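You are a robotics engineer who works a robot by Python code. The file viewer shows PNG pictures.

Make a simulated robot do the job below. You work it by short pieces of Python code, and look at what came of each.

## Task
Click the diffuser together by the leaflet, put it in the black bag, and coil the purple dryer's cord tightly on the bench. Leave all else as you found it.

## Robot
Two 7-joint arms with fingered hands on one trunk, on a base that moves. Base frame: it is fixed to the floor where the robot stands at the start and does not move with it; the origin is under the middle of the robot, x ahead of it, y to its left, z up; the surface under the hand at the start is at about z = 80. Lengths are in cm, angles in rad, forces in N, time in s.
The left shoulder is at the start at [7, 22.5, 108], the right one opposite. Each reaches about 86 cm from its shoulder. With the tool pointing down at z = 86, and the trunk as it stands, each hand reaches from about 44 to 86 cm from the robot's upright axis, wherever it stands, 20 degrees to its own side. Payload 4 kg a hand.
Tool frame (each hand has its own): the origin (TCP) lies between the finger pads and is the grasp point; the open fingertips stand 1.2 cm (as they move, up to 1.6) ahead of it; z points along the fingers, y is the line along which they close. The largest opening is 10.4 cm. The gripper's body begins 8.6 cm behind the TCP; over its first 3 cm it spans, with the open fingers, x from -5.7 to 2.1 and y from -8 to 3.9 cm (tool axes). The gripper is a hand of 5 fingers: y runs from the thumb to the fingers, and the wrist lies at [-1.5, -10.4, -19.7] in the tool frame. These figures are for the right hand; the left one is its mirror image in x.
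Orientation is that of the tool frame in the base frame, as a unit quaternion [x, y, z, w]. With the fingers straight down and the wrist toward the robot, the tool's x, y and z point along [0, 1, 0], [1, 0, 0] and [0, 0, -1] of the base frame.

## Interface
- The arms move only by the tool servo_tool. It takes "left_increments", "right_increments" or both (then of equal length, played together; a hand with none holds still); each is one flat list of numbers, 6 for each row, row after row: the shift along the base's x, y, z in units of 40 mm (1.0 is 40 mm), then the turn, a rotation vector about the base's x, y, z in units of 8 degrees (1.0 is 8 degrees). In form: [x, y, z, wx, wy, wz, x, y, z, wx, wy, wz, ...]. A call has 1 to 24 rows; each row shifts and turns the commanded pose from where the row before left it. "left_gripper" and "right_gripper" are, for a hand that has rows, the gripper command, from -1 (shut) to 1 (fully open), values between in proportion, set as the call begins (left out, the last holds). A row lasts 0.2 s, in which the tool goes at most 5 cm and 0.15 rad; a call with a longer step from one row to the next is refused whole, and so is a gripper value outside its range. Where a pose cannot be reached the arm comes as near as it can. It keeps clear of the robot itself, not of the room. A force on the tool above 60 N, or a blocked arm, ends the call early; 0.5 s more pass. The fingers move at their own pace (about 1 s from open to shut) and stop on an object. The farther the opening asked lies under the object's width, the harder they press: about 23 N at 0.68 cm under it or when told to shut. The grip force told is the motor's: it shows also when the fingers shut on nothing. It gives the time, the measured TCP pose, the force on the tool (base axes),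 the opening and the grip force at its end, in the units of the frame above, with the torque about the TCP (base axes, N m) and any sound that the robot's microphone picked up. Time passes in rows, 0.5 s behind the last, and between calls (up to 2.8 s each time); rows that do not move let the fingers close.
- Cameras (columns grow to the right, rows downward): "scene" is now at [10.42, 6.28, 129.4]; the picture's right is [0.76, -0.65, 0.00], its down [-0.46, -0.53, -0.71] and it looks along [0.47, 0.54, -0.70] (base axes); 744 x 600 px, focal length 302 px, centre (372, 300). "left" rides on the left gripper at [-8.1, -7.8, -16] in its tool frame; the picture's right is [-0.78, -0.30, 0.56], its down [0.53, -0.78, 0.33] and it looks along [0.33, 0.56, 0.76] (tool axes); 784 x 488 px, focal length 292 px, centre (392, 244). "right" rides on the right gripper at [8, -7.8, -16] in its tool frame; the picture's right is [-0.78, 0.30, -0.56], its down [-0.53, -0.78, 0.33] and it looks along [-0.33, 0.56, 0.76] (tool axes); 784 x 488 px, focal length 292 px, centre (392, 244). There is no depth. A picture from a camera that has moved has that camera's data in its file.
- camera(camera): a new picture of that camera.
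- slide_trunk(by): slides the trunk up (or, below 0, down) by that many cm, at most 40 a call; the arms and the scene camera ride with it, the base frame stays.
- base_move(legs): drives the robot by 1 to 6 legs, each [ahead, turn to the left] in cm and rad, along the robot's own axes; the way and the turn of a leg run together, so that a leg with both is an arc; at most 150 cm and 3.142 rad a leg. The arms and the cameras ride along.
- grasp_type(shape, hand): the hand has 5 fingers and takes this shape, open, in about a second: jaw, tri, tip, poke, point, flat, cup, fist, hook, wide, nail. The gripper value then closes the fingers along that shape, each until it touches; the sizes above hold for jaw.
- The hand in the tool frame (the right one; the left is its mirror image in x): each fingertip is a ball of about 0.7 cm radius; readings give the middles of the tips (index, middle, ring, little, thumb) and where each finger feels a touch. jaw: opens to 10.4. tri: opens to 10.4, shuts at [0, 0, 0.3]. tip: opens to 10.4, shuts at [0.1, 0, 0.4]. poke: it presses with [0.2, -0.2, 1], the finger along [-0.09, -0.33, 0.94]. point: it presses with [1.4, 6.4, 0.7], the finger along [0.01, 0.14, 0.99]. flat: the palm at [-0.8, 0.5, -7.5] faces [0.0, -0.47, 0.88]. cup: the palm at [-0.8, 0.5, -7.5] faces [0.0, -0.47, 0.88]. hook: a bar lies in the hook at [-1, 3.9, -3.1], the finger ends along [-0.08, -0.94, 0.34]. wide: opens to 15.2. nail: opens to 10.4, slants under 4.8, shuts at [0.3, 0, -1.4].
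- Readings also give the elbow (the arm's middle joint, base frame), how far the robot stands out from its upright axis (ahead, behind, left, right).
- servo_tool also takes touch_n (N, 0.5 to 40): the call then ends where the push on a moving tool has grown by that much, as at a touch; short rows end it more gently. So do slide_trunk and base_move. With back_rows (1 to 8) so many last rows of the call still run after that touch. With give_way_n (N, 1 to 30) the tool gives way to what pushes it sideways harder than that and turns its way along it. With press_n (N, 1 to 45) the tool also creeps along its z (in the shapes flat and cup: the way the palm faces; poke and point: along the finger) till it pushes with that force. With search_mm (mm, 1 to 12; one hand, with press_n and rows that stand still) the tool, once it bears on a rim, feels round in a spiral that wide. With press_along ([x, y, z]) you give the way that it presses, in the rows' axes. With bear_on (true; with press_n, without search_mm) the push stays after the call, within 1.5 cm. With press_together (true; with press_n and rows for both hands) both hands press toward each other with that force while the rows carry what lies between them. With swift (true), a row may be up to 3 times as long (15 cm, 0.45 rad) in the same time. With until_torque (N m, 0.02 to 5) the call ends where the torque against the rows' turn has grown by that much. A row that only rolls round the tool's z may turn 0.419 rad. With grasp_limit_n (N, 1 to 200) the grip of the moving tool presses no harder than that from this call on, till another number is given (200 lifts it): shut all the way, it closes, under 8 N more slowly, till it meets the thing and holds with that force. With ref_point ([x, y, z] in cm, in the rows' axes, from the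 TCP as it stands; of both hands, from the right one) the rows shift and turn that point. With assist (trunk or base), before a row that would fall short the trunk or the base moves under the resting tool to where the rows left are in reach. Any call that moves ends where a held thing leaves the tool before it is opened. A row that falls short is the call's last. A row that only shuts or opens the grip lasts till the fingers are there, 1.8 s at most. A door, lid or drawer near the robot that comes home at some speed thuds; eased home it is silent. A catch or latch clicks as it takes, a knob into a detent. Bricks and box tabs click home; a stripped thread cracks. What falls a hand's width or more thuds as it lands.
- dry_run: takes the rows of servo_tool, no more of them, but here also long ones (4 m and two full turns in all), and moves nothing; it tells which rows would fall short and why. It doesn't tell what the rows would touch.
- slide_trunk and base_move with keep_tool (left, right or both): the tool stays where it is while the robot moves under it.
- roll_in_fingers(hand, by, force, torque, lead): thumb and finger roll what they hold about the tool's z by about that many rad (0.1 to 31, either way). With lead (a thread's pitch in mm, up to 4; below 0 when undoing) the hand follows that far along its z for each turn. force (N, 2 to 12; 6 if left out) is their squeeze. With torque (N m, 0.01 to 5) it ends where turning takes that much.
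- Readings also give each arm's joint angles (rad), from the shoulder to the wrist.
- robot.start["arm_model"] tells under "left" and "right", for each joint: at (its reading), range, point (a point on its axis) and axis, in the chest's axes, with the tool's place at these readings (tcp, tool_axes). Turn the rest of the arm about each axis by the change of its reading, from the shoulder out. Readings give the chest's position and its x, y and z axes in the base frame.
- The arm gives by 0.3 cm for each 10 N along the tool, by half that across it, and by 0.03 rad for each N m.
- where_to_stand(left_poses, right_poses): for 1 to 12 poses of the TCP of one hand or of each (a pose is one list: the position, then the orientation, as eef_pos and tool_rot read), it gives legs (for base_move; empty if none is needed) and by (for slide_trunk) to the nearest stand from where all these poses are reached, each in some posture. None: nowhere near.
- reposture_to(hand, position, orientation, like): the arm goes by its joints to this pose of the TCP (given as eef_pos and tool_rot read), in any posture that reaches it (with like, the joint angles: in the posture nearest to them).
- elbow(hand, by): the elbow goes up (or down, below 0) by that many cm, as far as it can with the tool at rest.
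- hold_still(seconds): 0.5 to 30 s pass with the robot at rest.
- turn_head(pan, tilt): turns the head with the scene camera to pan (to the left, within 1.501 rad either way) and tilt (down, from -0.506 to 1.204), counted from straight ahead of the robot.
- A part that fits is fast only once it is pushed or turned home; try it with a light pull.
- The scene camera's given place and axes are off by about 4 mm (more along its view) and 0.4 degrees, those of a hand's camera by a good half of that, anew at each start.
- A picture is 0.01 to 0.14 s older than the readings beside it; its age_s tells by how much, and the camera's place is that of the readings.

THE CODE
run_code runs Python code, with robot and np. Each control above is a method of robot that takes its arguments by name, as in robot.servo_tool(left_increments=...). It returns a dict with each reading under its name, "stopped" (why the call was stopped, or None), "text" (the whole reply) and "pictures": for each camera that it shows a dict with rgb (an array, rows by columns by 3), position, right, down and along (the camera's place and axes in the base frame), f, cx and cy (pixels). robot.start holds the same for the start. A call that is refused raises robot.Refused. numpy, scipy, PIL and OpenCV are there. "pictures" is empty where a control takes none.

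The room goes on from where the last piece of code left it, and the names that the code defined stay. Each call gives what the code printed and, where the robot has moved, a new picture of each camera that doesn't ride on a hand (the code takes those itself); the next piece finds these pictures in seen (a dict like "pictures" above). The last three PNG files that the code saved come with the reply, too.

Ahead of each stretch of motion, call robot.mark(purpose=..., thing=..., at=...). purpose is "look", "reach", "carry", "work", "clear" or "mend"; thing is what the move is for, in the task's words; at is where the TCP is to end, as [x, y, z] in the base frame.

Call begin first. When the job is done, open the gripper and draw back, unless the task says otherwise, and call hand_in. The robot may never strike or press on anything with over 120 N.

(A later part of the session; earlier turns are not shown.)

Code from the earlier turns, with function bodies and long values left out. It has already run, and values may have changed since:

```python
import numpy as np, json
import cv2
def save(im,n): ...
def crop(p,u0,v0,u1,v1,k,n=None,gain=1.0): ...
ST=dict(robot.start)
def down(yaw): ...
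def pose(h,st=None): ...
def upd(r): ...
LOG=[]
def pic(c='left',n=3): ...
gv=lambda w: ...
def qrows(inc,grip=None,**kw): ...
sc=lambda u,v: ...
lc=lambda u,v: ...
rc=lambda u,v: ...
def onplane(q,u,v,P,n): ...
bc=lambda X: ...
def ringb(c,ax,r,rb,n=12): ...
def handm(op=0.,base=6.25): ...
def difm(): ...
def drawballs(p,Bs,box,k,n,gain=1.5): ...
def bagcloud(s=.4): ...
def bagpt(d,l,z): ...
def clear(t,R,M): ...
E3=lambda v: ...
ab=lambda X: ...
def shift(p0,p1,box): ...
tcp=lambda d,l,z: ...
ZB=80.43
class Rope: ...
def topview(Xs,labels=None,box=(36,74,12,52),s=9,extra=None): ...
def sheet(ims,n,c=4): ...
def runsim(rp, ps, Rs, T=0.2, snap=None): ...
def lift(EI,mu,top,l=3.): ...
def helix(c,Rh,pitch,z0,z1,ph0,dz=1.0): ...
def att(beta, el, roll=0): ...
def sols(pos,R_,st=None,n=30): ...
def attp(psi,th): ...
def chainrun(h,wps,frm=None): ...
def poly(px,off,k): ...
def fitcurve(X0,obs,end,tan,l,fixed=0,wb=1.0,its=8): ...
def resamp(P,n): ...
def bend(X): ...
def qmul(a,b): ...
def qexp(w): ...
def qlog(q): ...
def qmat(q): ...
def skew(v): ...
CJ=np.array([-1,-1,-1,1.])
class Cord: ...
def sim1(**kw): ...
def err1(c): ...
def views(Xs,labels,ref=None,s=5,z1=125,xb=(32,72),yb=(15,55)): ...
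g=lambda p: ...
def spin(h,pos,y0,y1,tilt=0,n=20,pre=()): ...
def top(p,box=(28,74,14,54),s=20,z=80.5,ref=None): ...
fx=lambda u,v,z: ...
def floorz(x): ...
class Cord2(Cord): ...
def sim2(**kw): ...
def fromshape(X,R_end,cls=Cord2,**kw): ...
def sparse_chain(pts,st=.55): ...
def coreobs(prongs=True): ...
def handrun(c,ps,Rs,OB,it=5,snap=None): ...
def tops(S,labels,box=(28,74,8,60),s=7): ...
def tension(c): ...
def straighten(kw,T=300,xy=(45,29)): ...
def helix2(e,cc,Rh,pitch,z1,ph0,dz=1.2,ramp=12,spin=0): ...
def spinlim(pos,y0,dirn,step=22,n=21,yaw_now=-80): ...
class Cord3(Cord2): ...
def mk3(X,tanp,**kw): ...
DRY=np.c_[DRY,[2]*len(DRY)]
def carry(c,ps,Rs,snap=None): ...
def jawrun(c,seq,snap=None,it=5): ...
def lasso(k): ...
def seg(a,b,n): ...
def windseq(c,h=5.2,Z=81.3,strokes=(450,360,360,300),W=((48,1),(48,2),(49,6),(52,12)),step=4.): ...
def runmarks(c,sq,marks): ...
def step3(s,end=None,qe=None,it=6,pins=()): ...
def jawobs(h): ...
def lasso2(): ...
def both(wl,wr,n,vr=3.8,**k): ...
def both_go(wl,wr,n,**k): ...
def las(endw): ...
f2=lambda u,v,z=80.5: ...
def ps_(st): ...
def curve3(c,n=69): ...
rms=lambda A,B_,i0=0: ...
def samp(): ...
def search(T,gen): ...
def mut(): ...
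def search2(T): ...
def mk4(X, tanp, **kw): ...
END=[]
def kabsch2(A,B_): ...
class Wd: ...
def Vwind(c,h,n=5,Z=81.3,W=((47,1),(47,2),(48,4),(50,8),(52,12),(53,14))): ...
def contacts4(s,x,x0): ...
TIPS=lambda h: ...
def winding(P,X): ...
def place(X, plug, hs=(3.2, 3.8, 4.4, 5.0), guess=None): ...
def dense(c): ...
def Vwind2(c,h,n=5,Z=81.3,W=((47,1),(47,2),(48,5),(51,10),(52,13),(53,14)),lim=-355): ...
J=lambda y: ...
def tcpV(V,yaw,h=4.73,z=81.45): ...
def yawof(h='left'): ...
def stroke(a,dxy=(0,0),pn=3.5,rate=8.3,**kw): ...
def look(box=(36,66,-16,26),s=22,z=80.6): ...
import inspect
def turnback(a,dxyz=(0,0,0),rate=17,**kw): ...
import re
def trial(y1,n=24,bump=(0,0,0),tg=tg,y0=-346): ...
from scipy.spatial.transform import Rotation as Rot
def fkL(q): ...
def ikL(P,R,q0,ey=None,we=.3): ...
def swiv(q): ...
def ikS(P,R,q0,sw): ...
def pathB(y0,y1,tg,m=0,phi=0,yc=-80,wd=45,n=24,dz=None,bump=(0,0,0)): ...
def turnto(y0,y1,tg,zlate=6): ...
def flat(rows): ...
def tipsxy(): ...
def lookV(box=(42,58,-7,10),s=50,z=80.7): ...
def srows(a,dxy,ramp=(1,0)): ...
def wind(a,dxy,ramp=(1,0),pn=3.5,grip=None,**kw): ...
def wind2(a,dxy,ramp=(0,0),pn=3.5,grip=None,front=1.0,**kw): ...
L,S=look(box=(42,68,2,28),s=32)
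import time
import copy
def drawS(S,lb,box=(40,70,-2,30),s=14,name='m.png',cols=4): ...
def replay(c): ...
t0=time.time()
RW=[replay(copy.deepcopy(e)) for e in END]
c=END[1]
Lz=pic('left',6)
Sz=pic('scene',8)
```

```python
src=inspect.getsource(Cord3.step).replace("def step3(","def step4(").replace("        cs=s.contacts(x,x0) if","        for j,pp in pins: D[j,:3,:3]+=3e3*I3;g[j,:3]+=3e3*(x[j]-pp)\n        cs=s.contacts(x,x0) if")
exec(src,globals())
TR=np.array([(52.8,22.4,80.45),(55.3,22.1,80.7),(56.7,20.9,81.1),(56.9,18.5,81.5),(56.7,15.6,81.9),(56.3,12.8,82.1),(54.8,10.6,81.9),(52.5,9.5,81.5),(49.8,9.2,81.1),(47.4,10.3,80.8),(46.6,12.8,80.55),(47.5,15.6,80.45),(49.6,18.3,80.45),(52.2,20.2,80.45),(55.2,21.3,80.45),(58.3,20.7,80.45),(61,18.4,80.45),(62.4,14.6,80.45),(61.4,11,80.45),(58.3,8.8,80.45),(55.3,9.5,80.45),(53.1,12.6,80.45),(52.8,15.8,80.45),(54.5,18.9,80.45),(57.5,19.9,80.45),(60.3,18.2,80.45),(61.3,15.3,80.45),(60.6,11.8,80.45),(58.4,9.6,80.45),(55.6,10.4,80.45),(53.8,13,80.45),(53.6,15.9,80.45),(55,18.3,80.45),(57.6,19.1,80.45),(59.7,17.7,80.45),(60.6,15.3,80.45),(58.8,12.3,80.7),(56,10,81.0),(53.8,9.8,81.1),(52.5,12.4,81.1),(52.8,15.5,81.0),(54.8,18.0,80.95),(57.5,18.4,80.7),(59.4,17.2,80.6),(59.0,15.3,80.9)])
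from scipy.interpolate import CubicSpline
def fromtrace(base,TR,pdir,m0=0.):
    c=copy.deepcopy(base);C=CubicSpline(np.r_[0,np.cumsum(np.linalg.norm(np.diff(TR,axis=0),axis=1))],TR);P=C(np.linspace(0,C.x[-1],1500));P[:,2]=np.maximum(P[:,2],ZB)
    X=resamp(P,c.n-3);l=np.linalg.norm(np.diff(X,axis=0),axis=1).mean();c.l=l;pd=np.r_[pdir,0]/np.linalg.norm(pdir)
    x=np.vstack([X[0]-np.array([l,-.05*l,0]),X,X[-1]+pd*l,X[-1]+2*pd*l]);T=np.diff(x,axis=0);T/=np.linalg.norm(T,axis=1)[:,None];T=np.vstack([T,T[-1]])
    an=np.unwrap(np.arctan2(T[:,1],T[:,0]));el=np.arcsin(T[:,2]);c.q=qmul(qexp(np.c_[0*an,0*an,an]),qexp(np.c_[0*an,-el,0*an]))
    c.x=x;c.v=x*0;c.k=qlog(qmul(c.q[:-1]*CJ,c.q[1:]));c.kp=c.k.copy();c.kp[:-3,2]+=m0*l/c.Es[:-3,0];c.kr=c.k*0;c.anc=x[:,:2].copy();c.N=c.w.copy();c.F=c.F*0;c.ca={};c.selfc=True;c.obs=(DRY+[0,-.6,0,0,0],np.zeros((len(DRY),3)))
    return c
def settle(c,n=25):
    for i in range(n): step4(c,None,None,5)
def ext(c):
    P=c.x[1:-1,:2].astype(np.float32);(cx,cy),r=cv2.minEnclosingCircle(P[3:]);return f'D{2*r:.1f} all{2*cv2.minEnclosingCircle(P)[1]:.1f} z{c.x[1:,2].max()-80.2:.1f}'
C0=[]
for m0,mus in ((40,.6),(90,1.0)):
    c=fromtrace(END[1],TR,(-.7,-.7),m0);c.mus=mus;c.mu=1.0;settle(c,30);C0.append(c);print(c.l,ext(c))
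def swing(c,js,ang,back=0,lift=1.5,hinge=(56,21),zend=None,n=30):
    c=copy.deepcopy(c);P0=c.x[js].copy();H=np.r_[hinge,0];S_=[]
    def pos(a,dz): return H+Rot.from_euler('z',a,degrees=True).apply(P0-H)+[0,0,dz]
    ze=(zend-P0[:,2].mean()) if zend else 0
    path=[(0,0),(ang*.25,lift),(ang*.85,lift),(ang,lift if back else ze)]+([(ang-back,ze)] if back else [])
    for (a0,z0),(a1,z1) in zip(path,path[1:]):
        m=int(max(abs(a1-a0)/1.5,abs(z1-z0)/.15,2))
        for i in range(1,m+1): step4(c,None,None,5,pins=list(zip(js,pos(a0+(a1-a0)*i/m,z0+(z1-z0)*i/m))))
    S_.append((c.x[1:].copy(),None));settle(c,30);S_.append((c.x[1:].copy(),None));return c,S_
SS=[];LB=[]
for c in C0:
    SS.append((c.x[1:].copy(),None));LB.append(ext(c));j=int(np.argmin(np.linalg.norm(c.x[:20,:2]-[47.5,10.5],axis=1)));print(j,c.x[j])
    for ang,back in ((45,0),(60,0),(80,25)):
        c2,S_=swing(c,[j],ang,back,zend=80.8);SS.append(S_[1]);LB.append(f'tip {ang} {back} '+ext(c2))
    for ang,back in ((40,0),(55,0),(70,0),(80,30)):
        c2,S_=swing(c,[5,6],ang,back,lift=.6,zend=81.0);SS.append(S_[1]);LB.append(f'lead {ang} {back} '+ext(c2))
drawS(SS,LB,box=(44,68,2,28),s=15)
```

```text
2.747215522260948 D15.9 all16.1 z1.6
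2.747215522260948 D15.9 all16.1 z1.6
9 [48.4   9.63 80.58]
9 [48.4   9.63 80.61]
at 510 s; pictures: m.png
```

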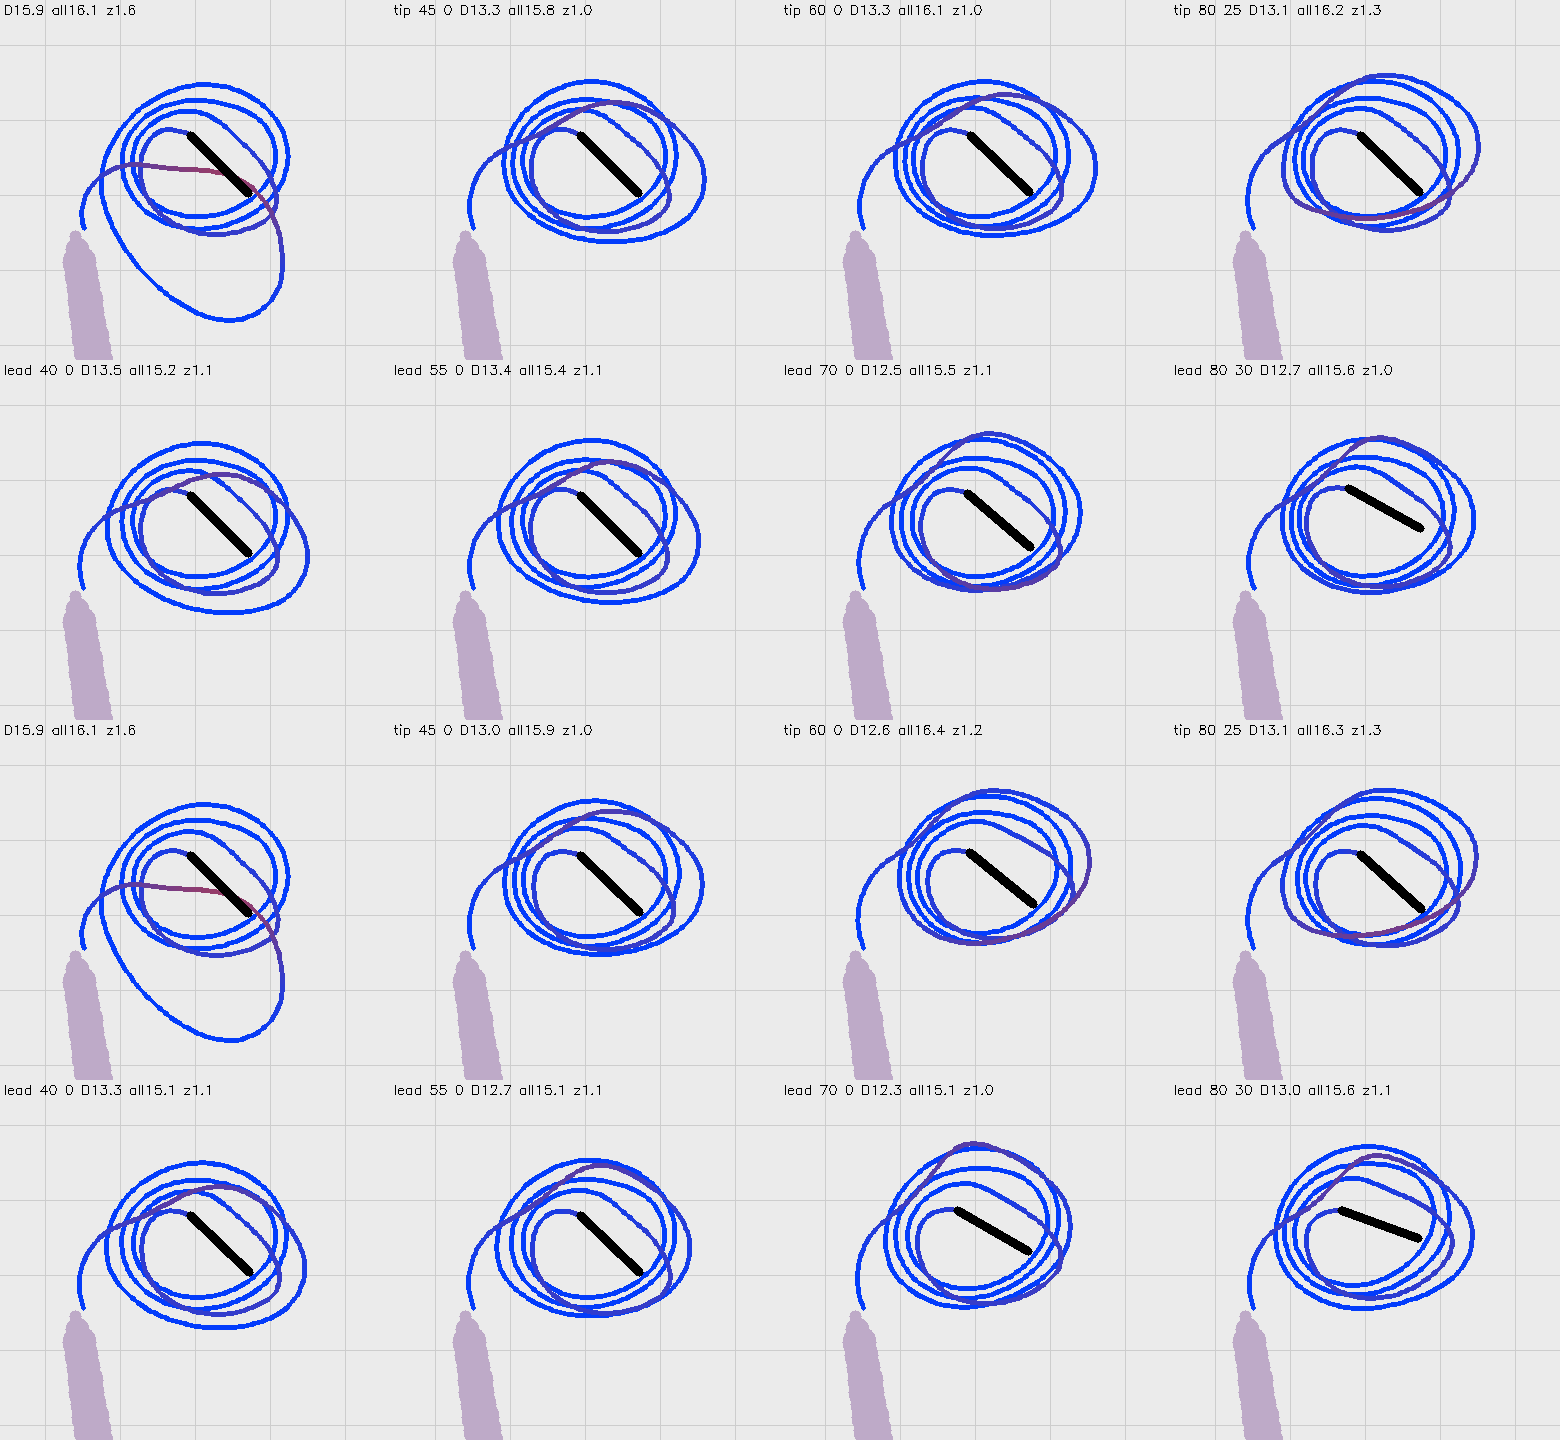

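```python
seenT={}
for t in LOG:
    for h in('left','right'):
        a=re.findall(h+r'_shape: (\w+)',t);b=re.findall(h+r'_fingertips: ([^\n]*)',t);w=re.findall(h+r'_gripper_width: ([^\n]*)',t)
        if a and b: seenT[(h,a[0],round(float(w[0])))]=(w[0],b[0])
for k in sorted(seenT): print(k,seenT[k])
```

```text
('left', 'jaw', 1) ('1.49', '[[-0.65, 1.47, 0.39], [1.12, 1.47, 0.45], [2.83, 1.46, -0.06], [4.32, 1.69, -1.16], [0.04, -1.5, 0.31]]')
('left', 'jaw', 4) ('4.45', '[[-0.6, 2.95, 0.35], [1.01, 3.06, 0.36], [2.78, 3.0, 0.05], [4.12, 3.18, -1.12], [-0.05, -3.0, 0.4]]')
('left', 'jaw', 5) ('4.67', '[[-0.6, 2.95, 0.35], [1.1, 3.04, 0.48], [2.78, 3.0, 0.05], [4.12, 3.18, -1.12], [0.06, -3.08, 0.34]]')
('left', 'jaw', 6) ('5.72', '[[-0.58, 3.68, 0.42], [1.17, 3.68, 0.37], [2.68, 3.63, -0.03], [4.25, 3.91, -1.28], [-0.03, -3.69, 0.31]]')
('left', 'jaw', 7) ('6.53', '[[-0.61, 3.9, 0.41], [1.2, 4.03, 0.28], [2.63, 3.53, 0.0], [4.18, 3.75, -1.2], [-0.17, -4.0, 0.3]]')
('left', 'jaw', 8) ('7.99', '[[-0.62, 4.71, 0.35], [1.01, 4.67, 0.38], [2.82, 4.81, 0.03], [4.35, 4.77, -1.51], [0.03, -4.73, 0.33]]')
('left', 'jaw', 10) ('10.35', '[[-0.55, 5.81, 0.25], [1.06, 5.92, 0.44], [2.85, 5.96, 0.0], [4.27, 5.59, -1.91], [0.01, -5.88, 0.2]]')
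('left', 'tip', 0) ('0.26', '[[-0.07, 0.84, 0.43], [0.72, -0.17, -5.77], [2.53, -0.4, -6.54], [3.65, -0.54, -6.94], [0.0, -1.12, 0.33]]')
('left', 'tip', 1) ('0.72', '[[-0.11, 0.97, 0.39], [0.89, -0.27, -5.61], [2.48, -0.4, -6.31], [3.63, -0.75, -6.89], [-0.17, -1.24, 0.32]]')
('left', 'tip', 2) ('2.5', '[[-0.03, 1.74, 0.38], [0.9, -0.33, -5.83], [2.53, -0.36, -6.64], [3.68, -0.49, -7.12], [0.01, -1.81, 0.13]]')
('left', 'tip', 3) ('2.6', '[[0.05, 1.75, 0.28], [0.9, -0.33, -5.83], [2.53, -0.36, -6.64], [3.68, -0.49, -7.12], [0.03, -2.02, 0.24]]')
('left', 'tip', 4) ('3.84', '[[0.0, 2.57, 0.39], [0.82, -0.39, -4.78], [2.56, -0.65, -5.48], [3.68, -0.94, -6.18], [-0.02, -2.63, 0.29]]')
('left', 'tip', 5) ('5.19', '[[-0.04, 3.29, 0.4], [0.91, -0.39, -4.7], [2.51, -0.72, -5.62], [3.72, -0.84, -6.2], [0.02, -3.44, 0.27]]')
('left', 'wide', 7) ('7.31', '[[-0.63, 4.29, 0.42], [1.07, 4.13, 0.38], [2.65, 4.99, 0.01], [4.4, 4.38, -1.3], [-0.02, -4.43, 0.29]]')
('left', 'wide', 10) ('10.3', '[[-0.57, 5.75, 0.32], [1.06, 5.84, 0.42], [2.82, 5.35, 0.07], [4.35, 5.26, -1.61], [0.0, -6.08, 0.08]]')
('left', 'wide', 11) ('10.96', '[[-0.58, 6.07, 0.23], [1.19, 6.23, 0.3], [2.67, 5.79, 0.02], [4.25, 5.39, -1.72], [-0.06, -6.58, -0.15]]')
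('left', 'wide', 12) ('12.27', '[[-0.56, 6.79, -0.29], [1.14, 6.87, -0.08], [2.69, 6.91, -0.58], [4.3, 6.61, -2.6], [0.0, -6.95, -0.46]]')
('left', 'wide', 13) ('13.47', '[[-0.49, 7.41, -0.69], [0.99, 7.36, -0.6], [2.68, 7.31, -0.9], [4.29, 6.88, -2.88], [-0.03, -7.51, -0.68]]')
('left', 'wide', 14) ('13.76', '[[-0.64, 7.52, -0.82], [1.09, 7.57, -0.7], [2.7, 7.61, -1.09], [4.44, 7.09, -3.04], [0.0, -7.72, -0.82]]')
('right', 'jaw', 10) ('10.38', '[[0.53, 5.79, 0.33], [-1.09, 5.98, 0.41], [-2.74, 5.92, 0.01], [-4.3, 5.69, -1.87], [0.05, -5.93, 0.18]]')
at 510 s; pictures: none, as the robot has not moved
```

```python
def swing2(c,js,ang,rot,lift=.6,hinge=(56,21),zend=81.1,pre=25):
    c=copy.deepcopy(c);P0=c.x[js].copy();M0=P0.mean(0);H=np.r_[hinge,0]
    def pos(a,r,dz): return H+Rot.from_euler('z',a,degrees=True).apply(M0-H)+Rot.from_euler('z',r,degrees=True).apply(P0-M0)+[0,0,dz]
    ze=zend-M0[2]
    path=np.array([(0,0,0),(0,pre,0),(ang*.25,pre+(rot-pre)*.25,lift),(ang*.85,pre+(rot-pre)*.85,lift),(ang,rot,ze)])
    for a,b in zip(path,path[1:]):
        m=int(max(np.abs(b-a)/[1.5,1.5,.15]))+2
        for i in range(1,m+1): step4(c,None,None,5,pins=list(zip(js,pos(*(a+(b-a)*i/m)))))
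    held=c.x[1:].copy();settle(c,30);return c,held,pos(ang,rot,ze).mean(0)
SS=[];LB=[]
for c in C0:
    for ang,rot in ((50,50),(65,50),(65,65),(65,80),(80,65),(80,80),(50,75),(95,85)):
        c2,held,pe=swing2(c,[4,5],ang,rot);SS.append((c2.x[1:].copy(),[pe]));LB.append(f'{ang} {rot} '+ext(c2)+f' {pe[0]:.1f},{pe[1]:.1f}')
print(C0[0].x[[4,5]]);drawS(SS,LB,box=(47,67,4,26),s=17)
```

```text
[[56.8  16.97 81.55]
 [56.62 14.24 81.83]]
at 510 s; pictures: m.png
```

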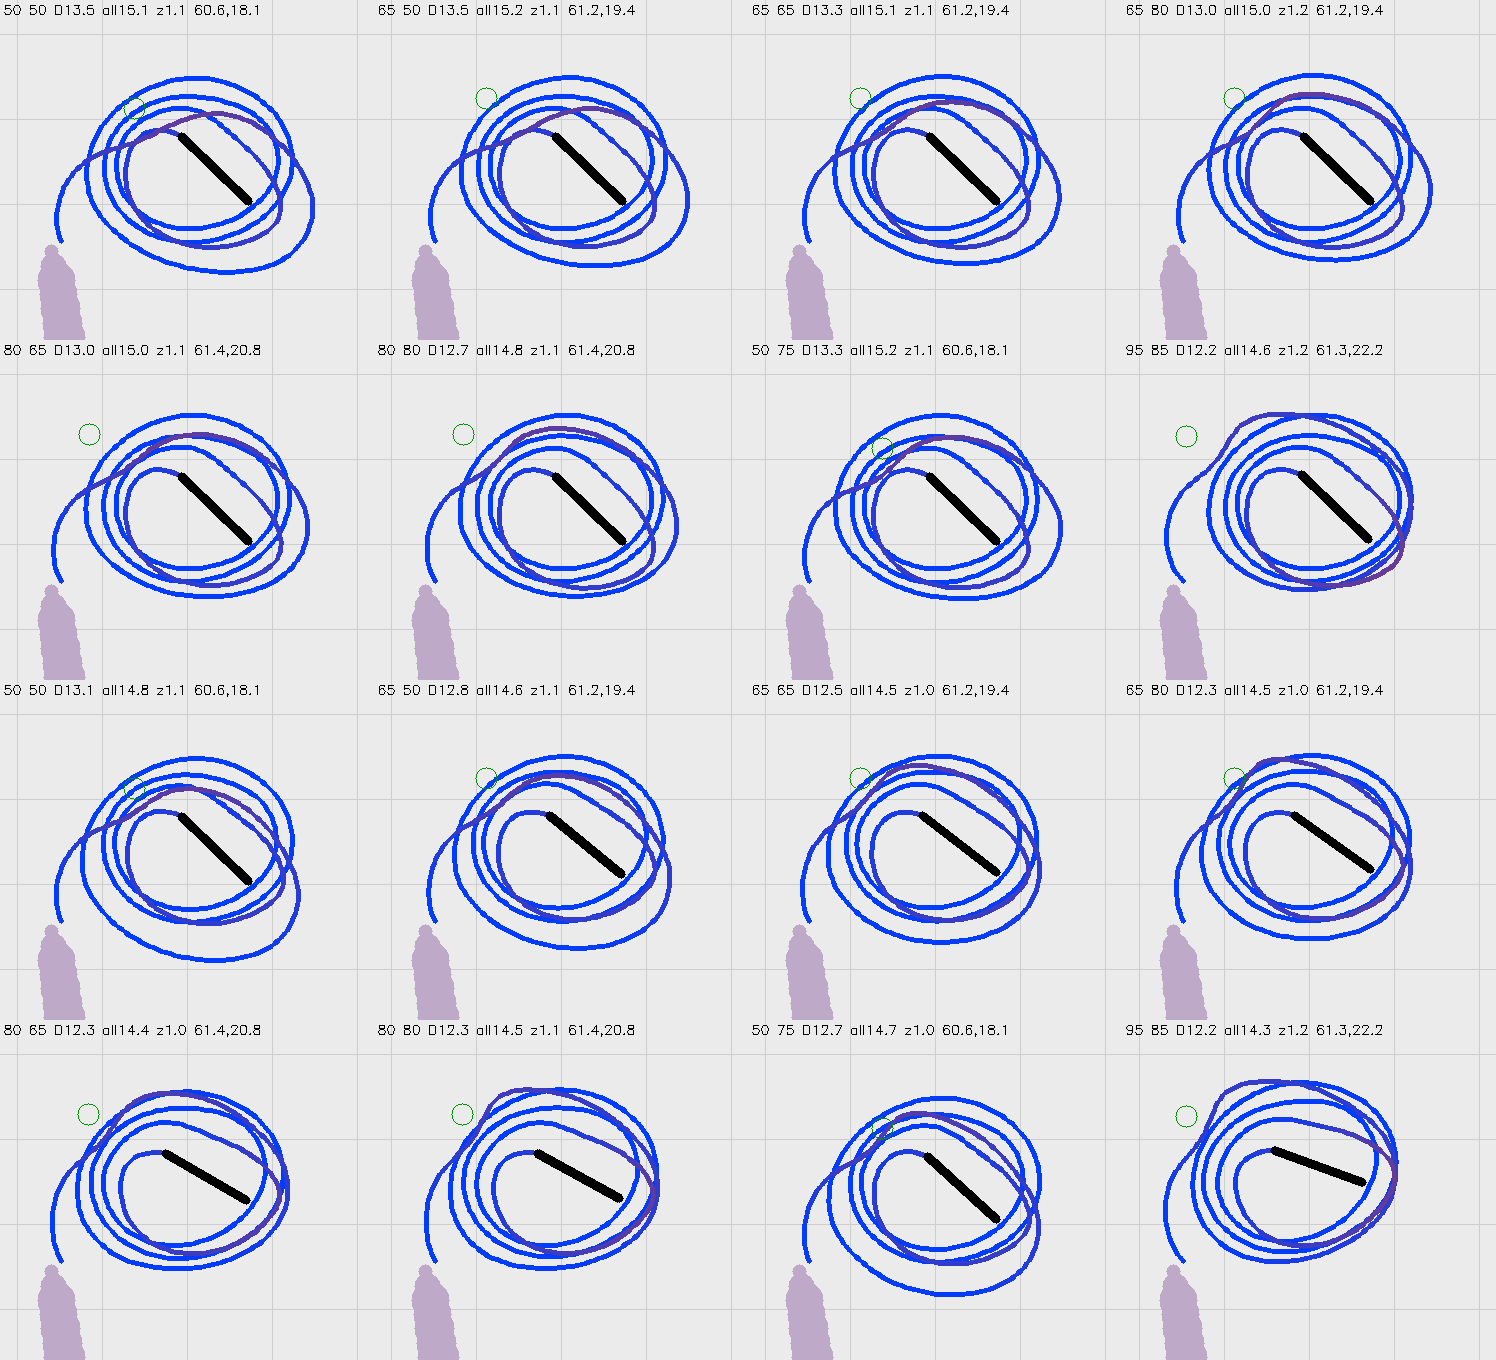

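```python
robot.mark(purpose='mend',thing="purple dryer's cord",at=[57.3,16.3,82.1])
r=qrows([[.1,.05,.4],[.2,.3,.8],[.2,.6,.8],[.2,.6,.6],[.1,.4,.3]])
r=upd(robot.grasp_type(shape='tip',hand='left'));LOG.append(r['text']);print(pose('left')[0],yawof(),ST['left_fingertips'])
Lc=pic('left',6);S=pic('scene',5)
save(np.hstack([top(Lc,(44,65,6,26),45,81.6),top(Lz,(44,65,6,26),45,81.6)]),'b.png');crop(Lc,260,190,520,488,4,'a.png',1.3)
```

```text
t=510.7 pos=[56.86, 14.18, 84.3] F=[-0.2, -0.3, 0.1] w=1.53 gf=0.0 ['left hand out of reach, approached as far as the arm can: row 3 (row 3: joint 3, 5 at its end (1 is at the shoulder); short by 1.2 cm and 0.017 rad)']
[56.87 14.18 84.3 ] 26.50113531117443 [[-0.04, 5.86, 0.3], [0.92, -0.42, -4.6], [2.53, -0.8, -5.08], [3.71, -0.73, -5.7], [0.02, -5.89, 0.17]]
at 512 s; pictures: scene, b.png, a.png
```

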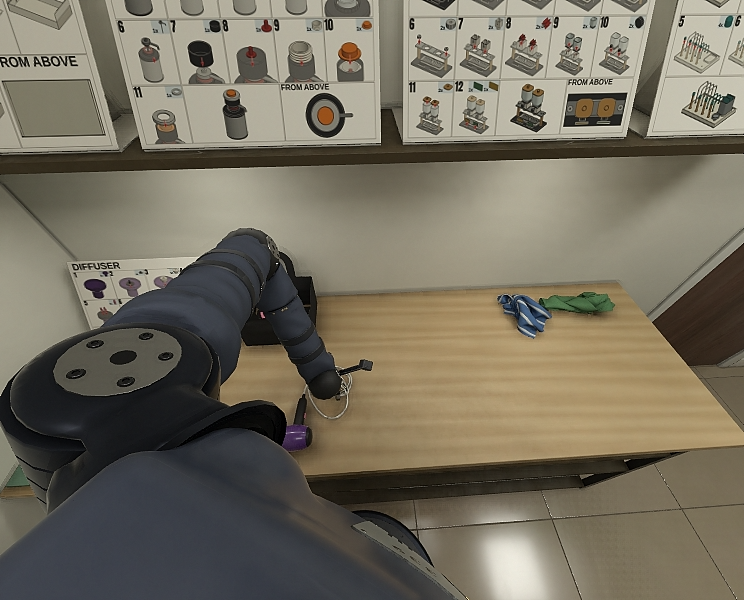

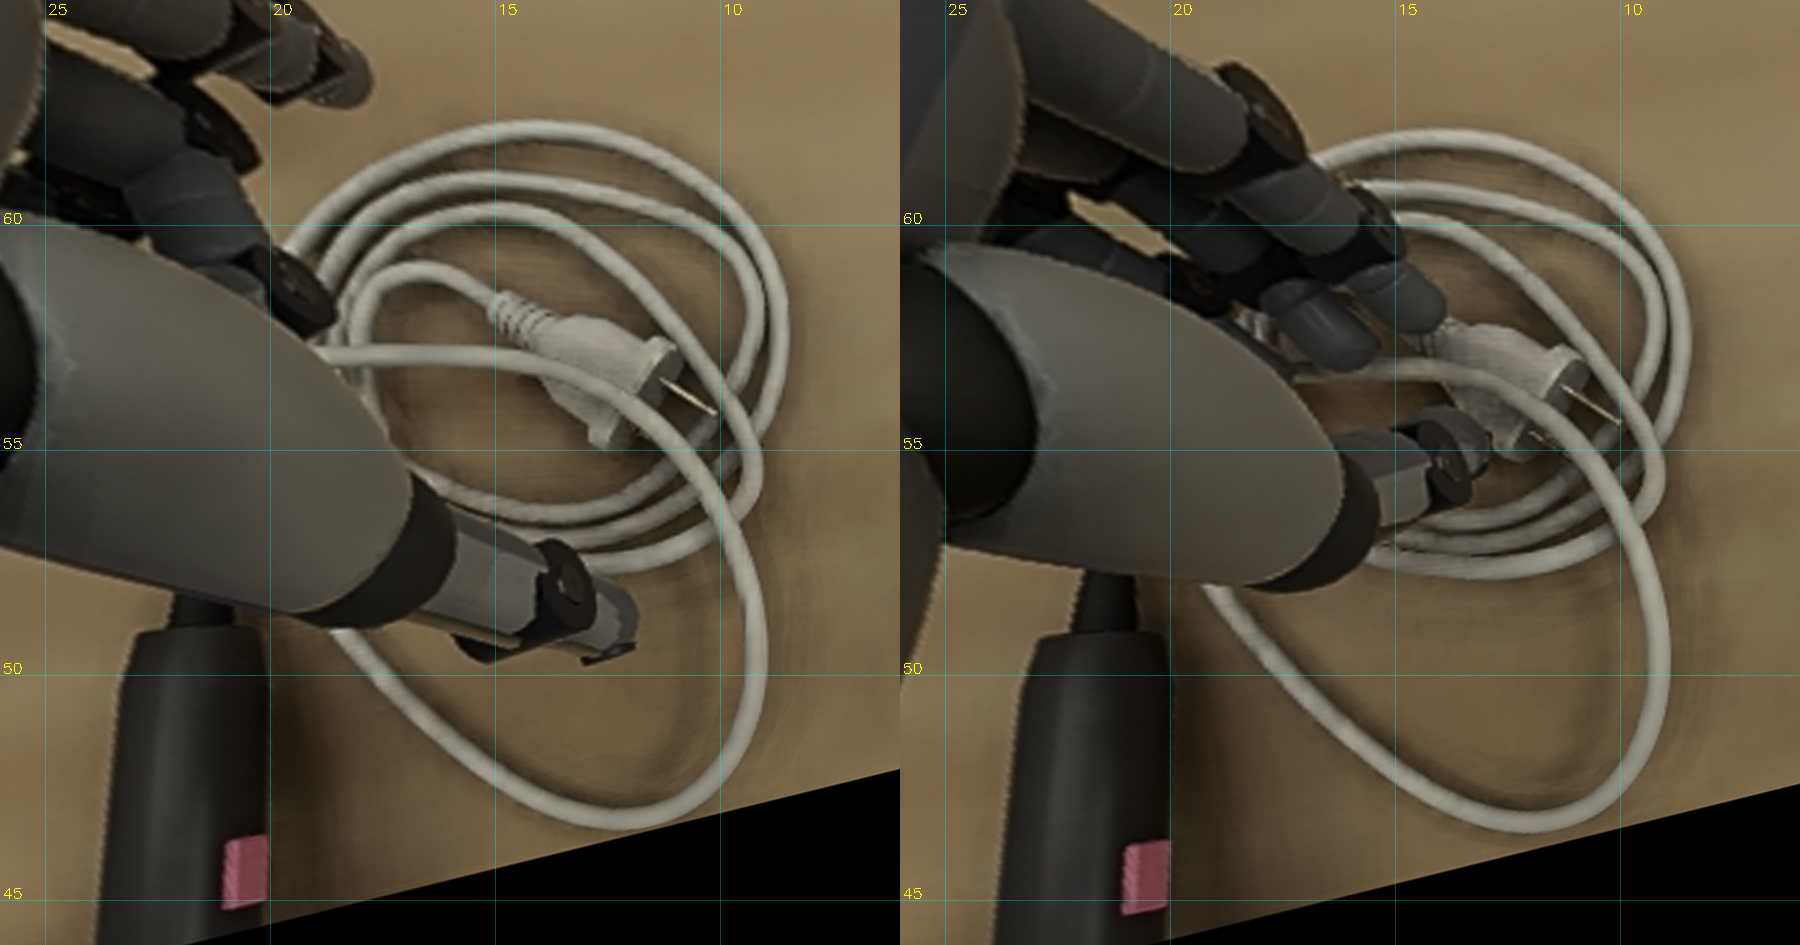

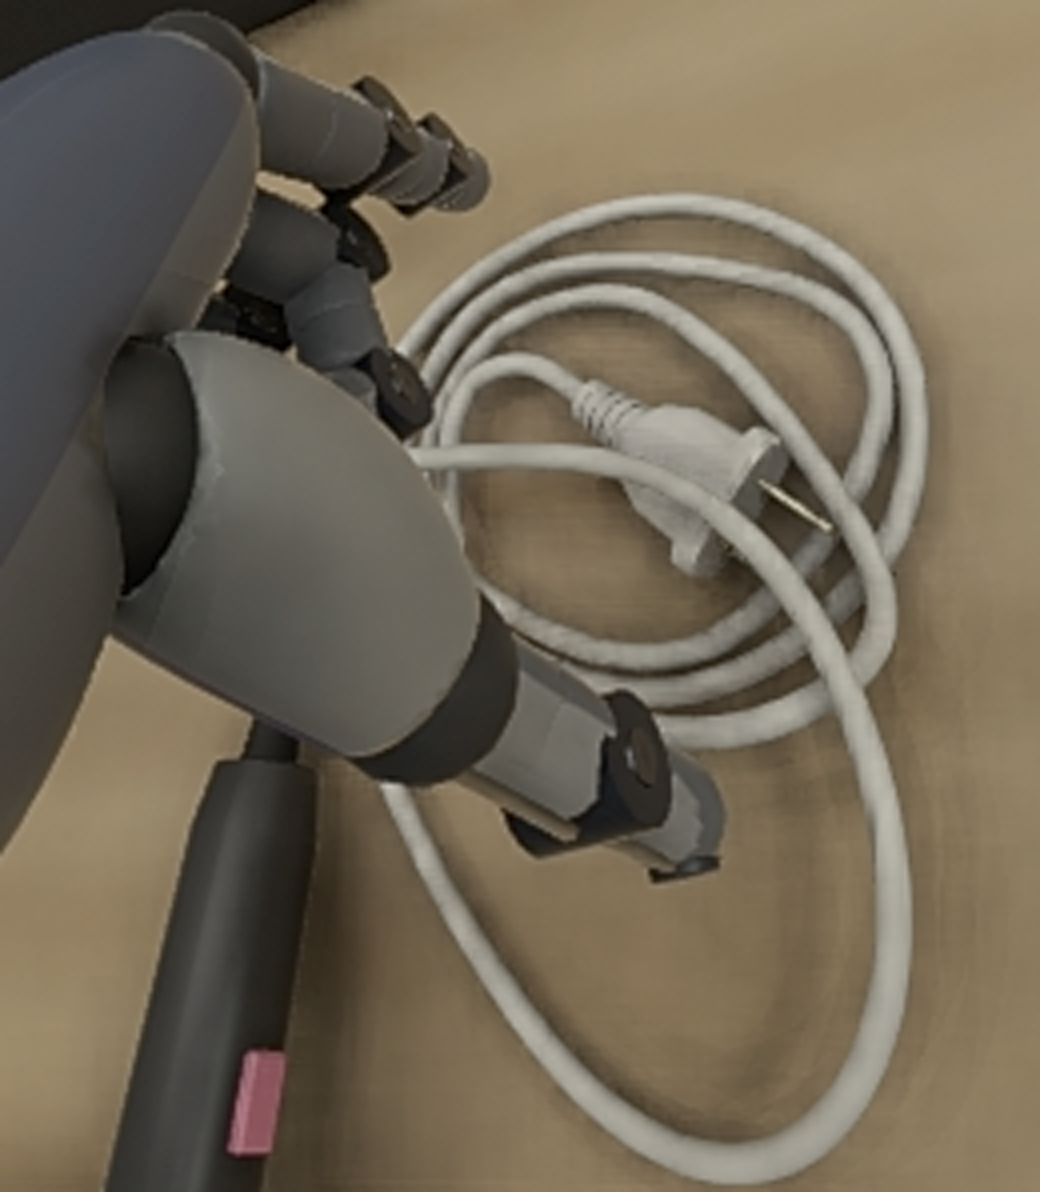

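```python
p0=pose('left')[0];y0=yawof();tgt=np.array([57.05,16.2,81.75])
def pinchrows(yaw):
    d=tgt-p0;a=yaw-y0
    fx=[.2,.3,.3,.2,0,0,0,0];fz=[0,0,.05,.15,.25,.25,.2,.1];fa=[.4,.4,.2,0,0,0,0,0]
    return [[d[0]*u,d[1]*u,d[2]*v,0,0,a*w] for u,v,w in zip(fx,fz,fa)]
for yaw in (27,29,31,33,35): print(yaw,robot.dry_run(left_increments=flat(pinchrows(yaw)))['text'].split('\n')[0][:130])
```

```text
27 every row is in reach
29 every row is in reach
31 every row is in reach
33 every row is in reach
35 every row is in reach
at 512 s; pictures: scene
```

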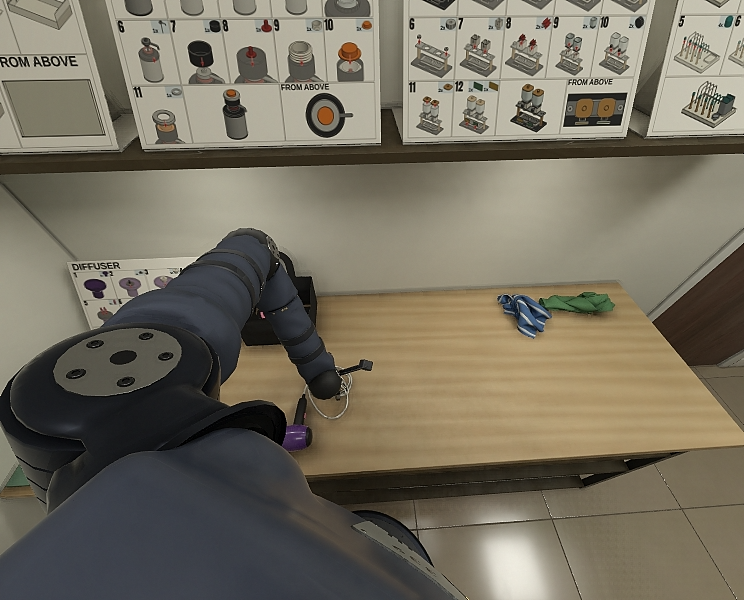

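```python
robot.mark(purpose='mend',thing="purple dryer's cord",at=[57.05,16.2,81.75])
r=qrows(pinchrows(31),grip=gv(1.7),touch_n=3)
print(yawof(),tipsxy()[[0,4]])
Ld=pic('left',6);box=(52,63,10,22);s=75;im=top(Ld,box,s,81.6);x0,x1,y0_,y1=box
for P in tipsxy()[[0,4]]: cv2.circle(im,(int((y1-P[1])*s),int((x1-P[0])*s)),int(.7*s),(255,0,0),1)
save(np.hstack([im,top(Lc,box,s,81.6)]),'b.png');crop(Ld,320,230,480,400,7,'a.png',1.4)
```

```text
t=514.1 pos=[56.85, 16.28, 81.72] F=[-1.2, 0.5, -0.5] w=1.81 gf=0.0 []
31.332792950466924 [[58.16 16.97 81.35]
 [55.49 15.38 81.42]]
at 514 s; pictures: scene, b.png, a.png
```

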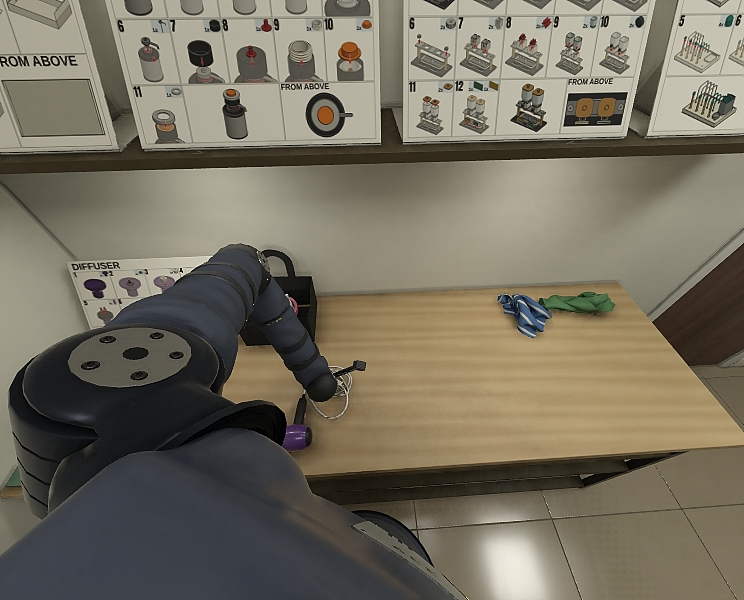

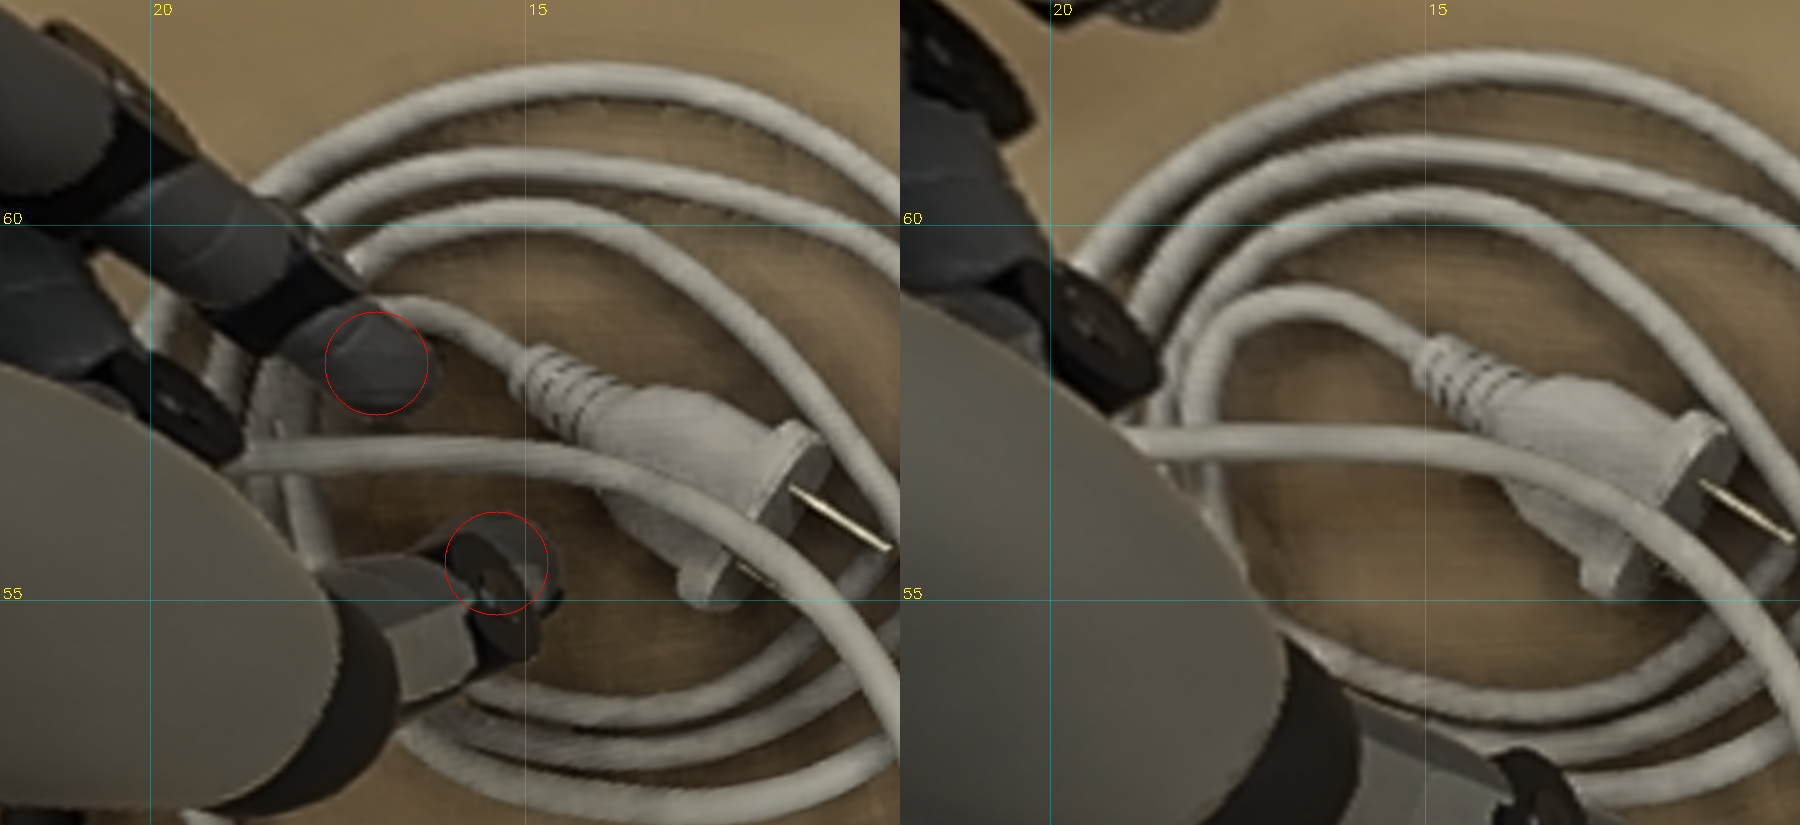

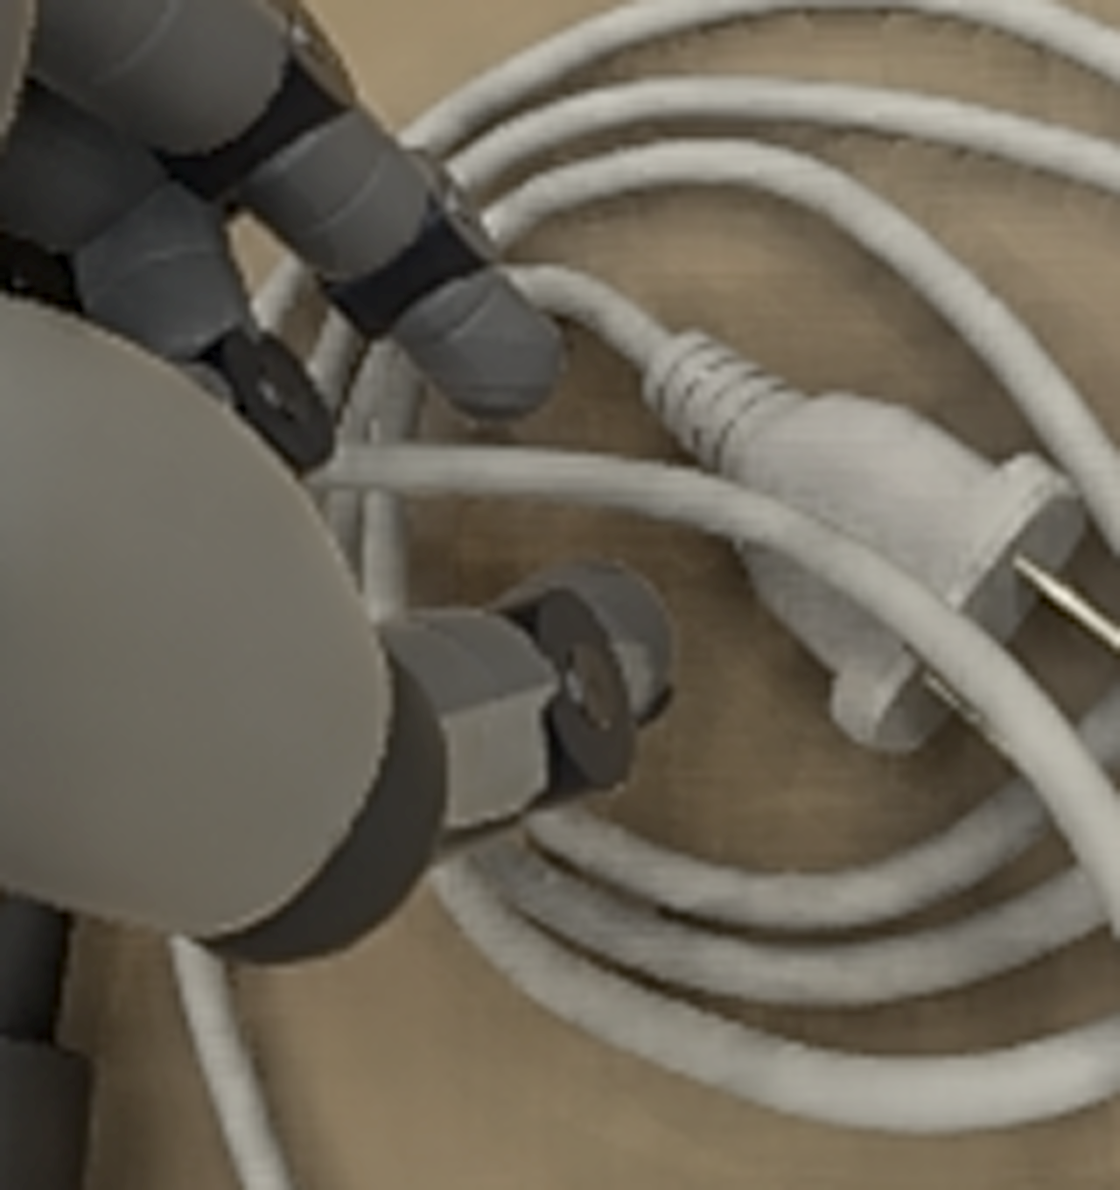

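```python
r=qrows([[0.05,0,.1],[0,0,0],[0,0,0]],grip=-1,grasp_limit_n=6)
Le=pic('left',6);crop(Le,290,200,500,430,5,'a.png',1.4);print(ST['left_fingertips'])
```

```text
t=515.2 pos=[56.97, 16.19, 81.86] F=[-0.2, -0.21, 0.2] w=0.01 gf=0.0 []
[[-0.17, 0.77, 0.52], [0.92, -0.44, -4.66], [2.54, -0.71, -5.58], [3.63, -0.89, -6.14], [-0.02, -1.01, 0.27]]
at 516 s; pictures: scene, a.png
```

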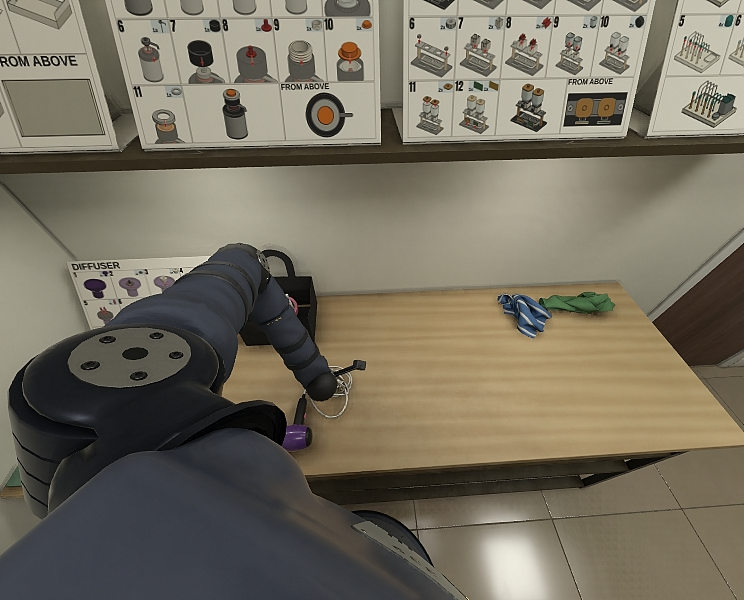

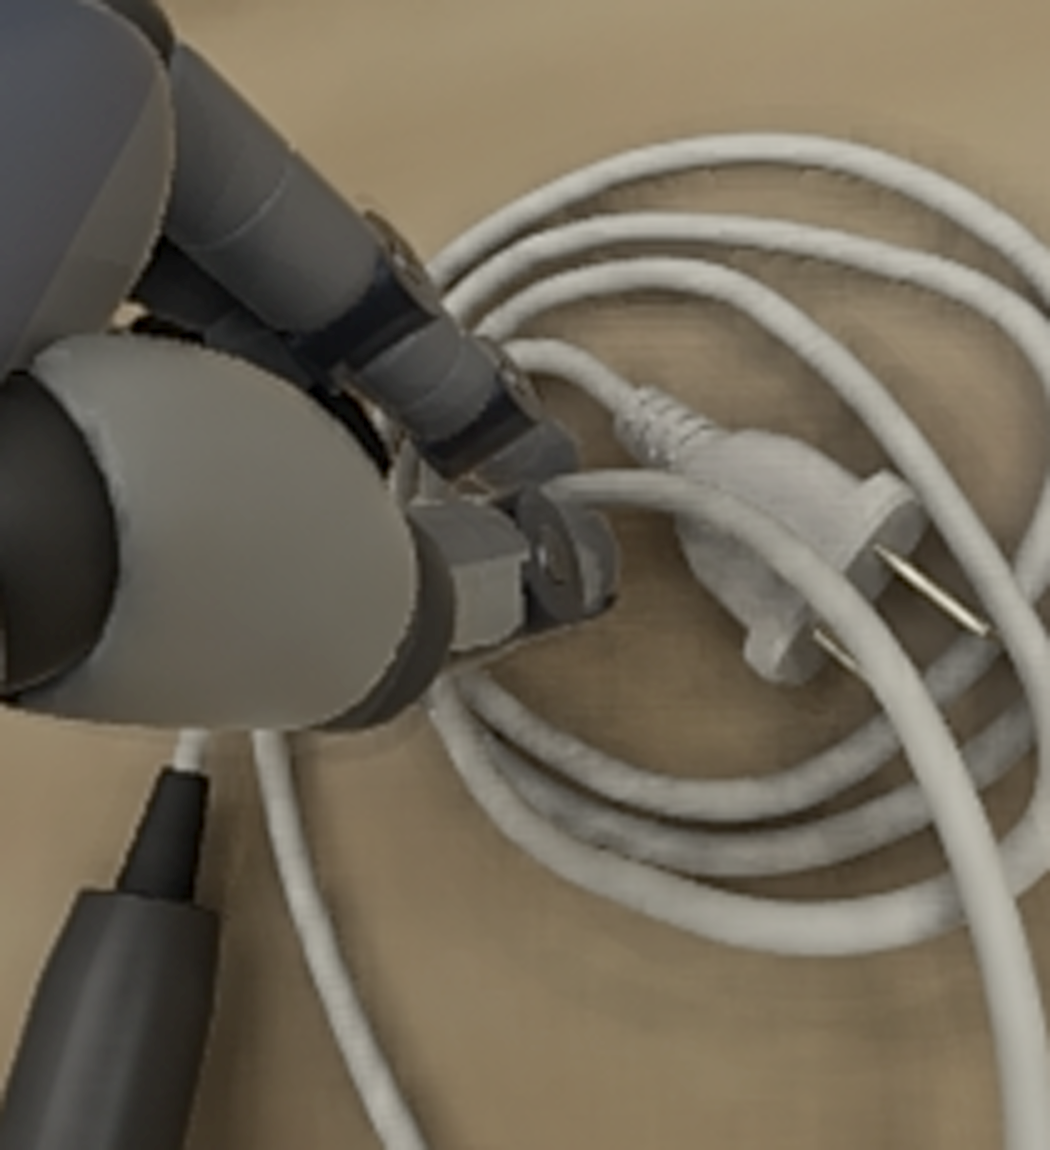

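```python
p0=pose('left')[0];Hn=np.array([56,21.0,0]);n=13
f=np.cumsum(np.sin(np.pi*(np.arange(n)+.5)/n)**.7);f/=f[-1]
zs=np.array([.3,.6,.8,.85,.85,.85,.85,.8,.7,.55,.4,.2,.1])
PP=np.vstack([p0,[Hn+Rot.from_euler('z',78*u,degrees=True).apply(p0-Hn)+[0,0,z] for u,z in zip(f,zs)]]);aa=np.r_[0,55*f]
rows=[[*d,0,0,a] for d,a in zip(np.diff(PP,axis=0),np.diff(aa))]
t=robot.dry_run(left_increments=flat(rows))['text'].split('\n')[0];print(PP[-1],t[:160])
if 'every row' in t:
    robot.mark(purpose='mend',thing="purple dryer's cord",at=[float(v) for v in PP[-1]])
    r=qrows(rows,touch_n=5)
    L,S=look(box=(44,70,4,28),s=34)
```

```text
[60.91 20.95 81.96] every row is in reach
t=519.0 pos=[60.95, 20.99, 81.73] F=[0.1, -0.6, 0.6] w=0.01 gf=6.2 []
at 519 s; pictures: scene, b.png, a.png
```

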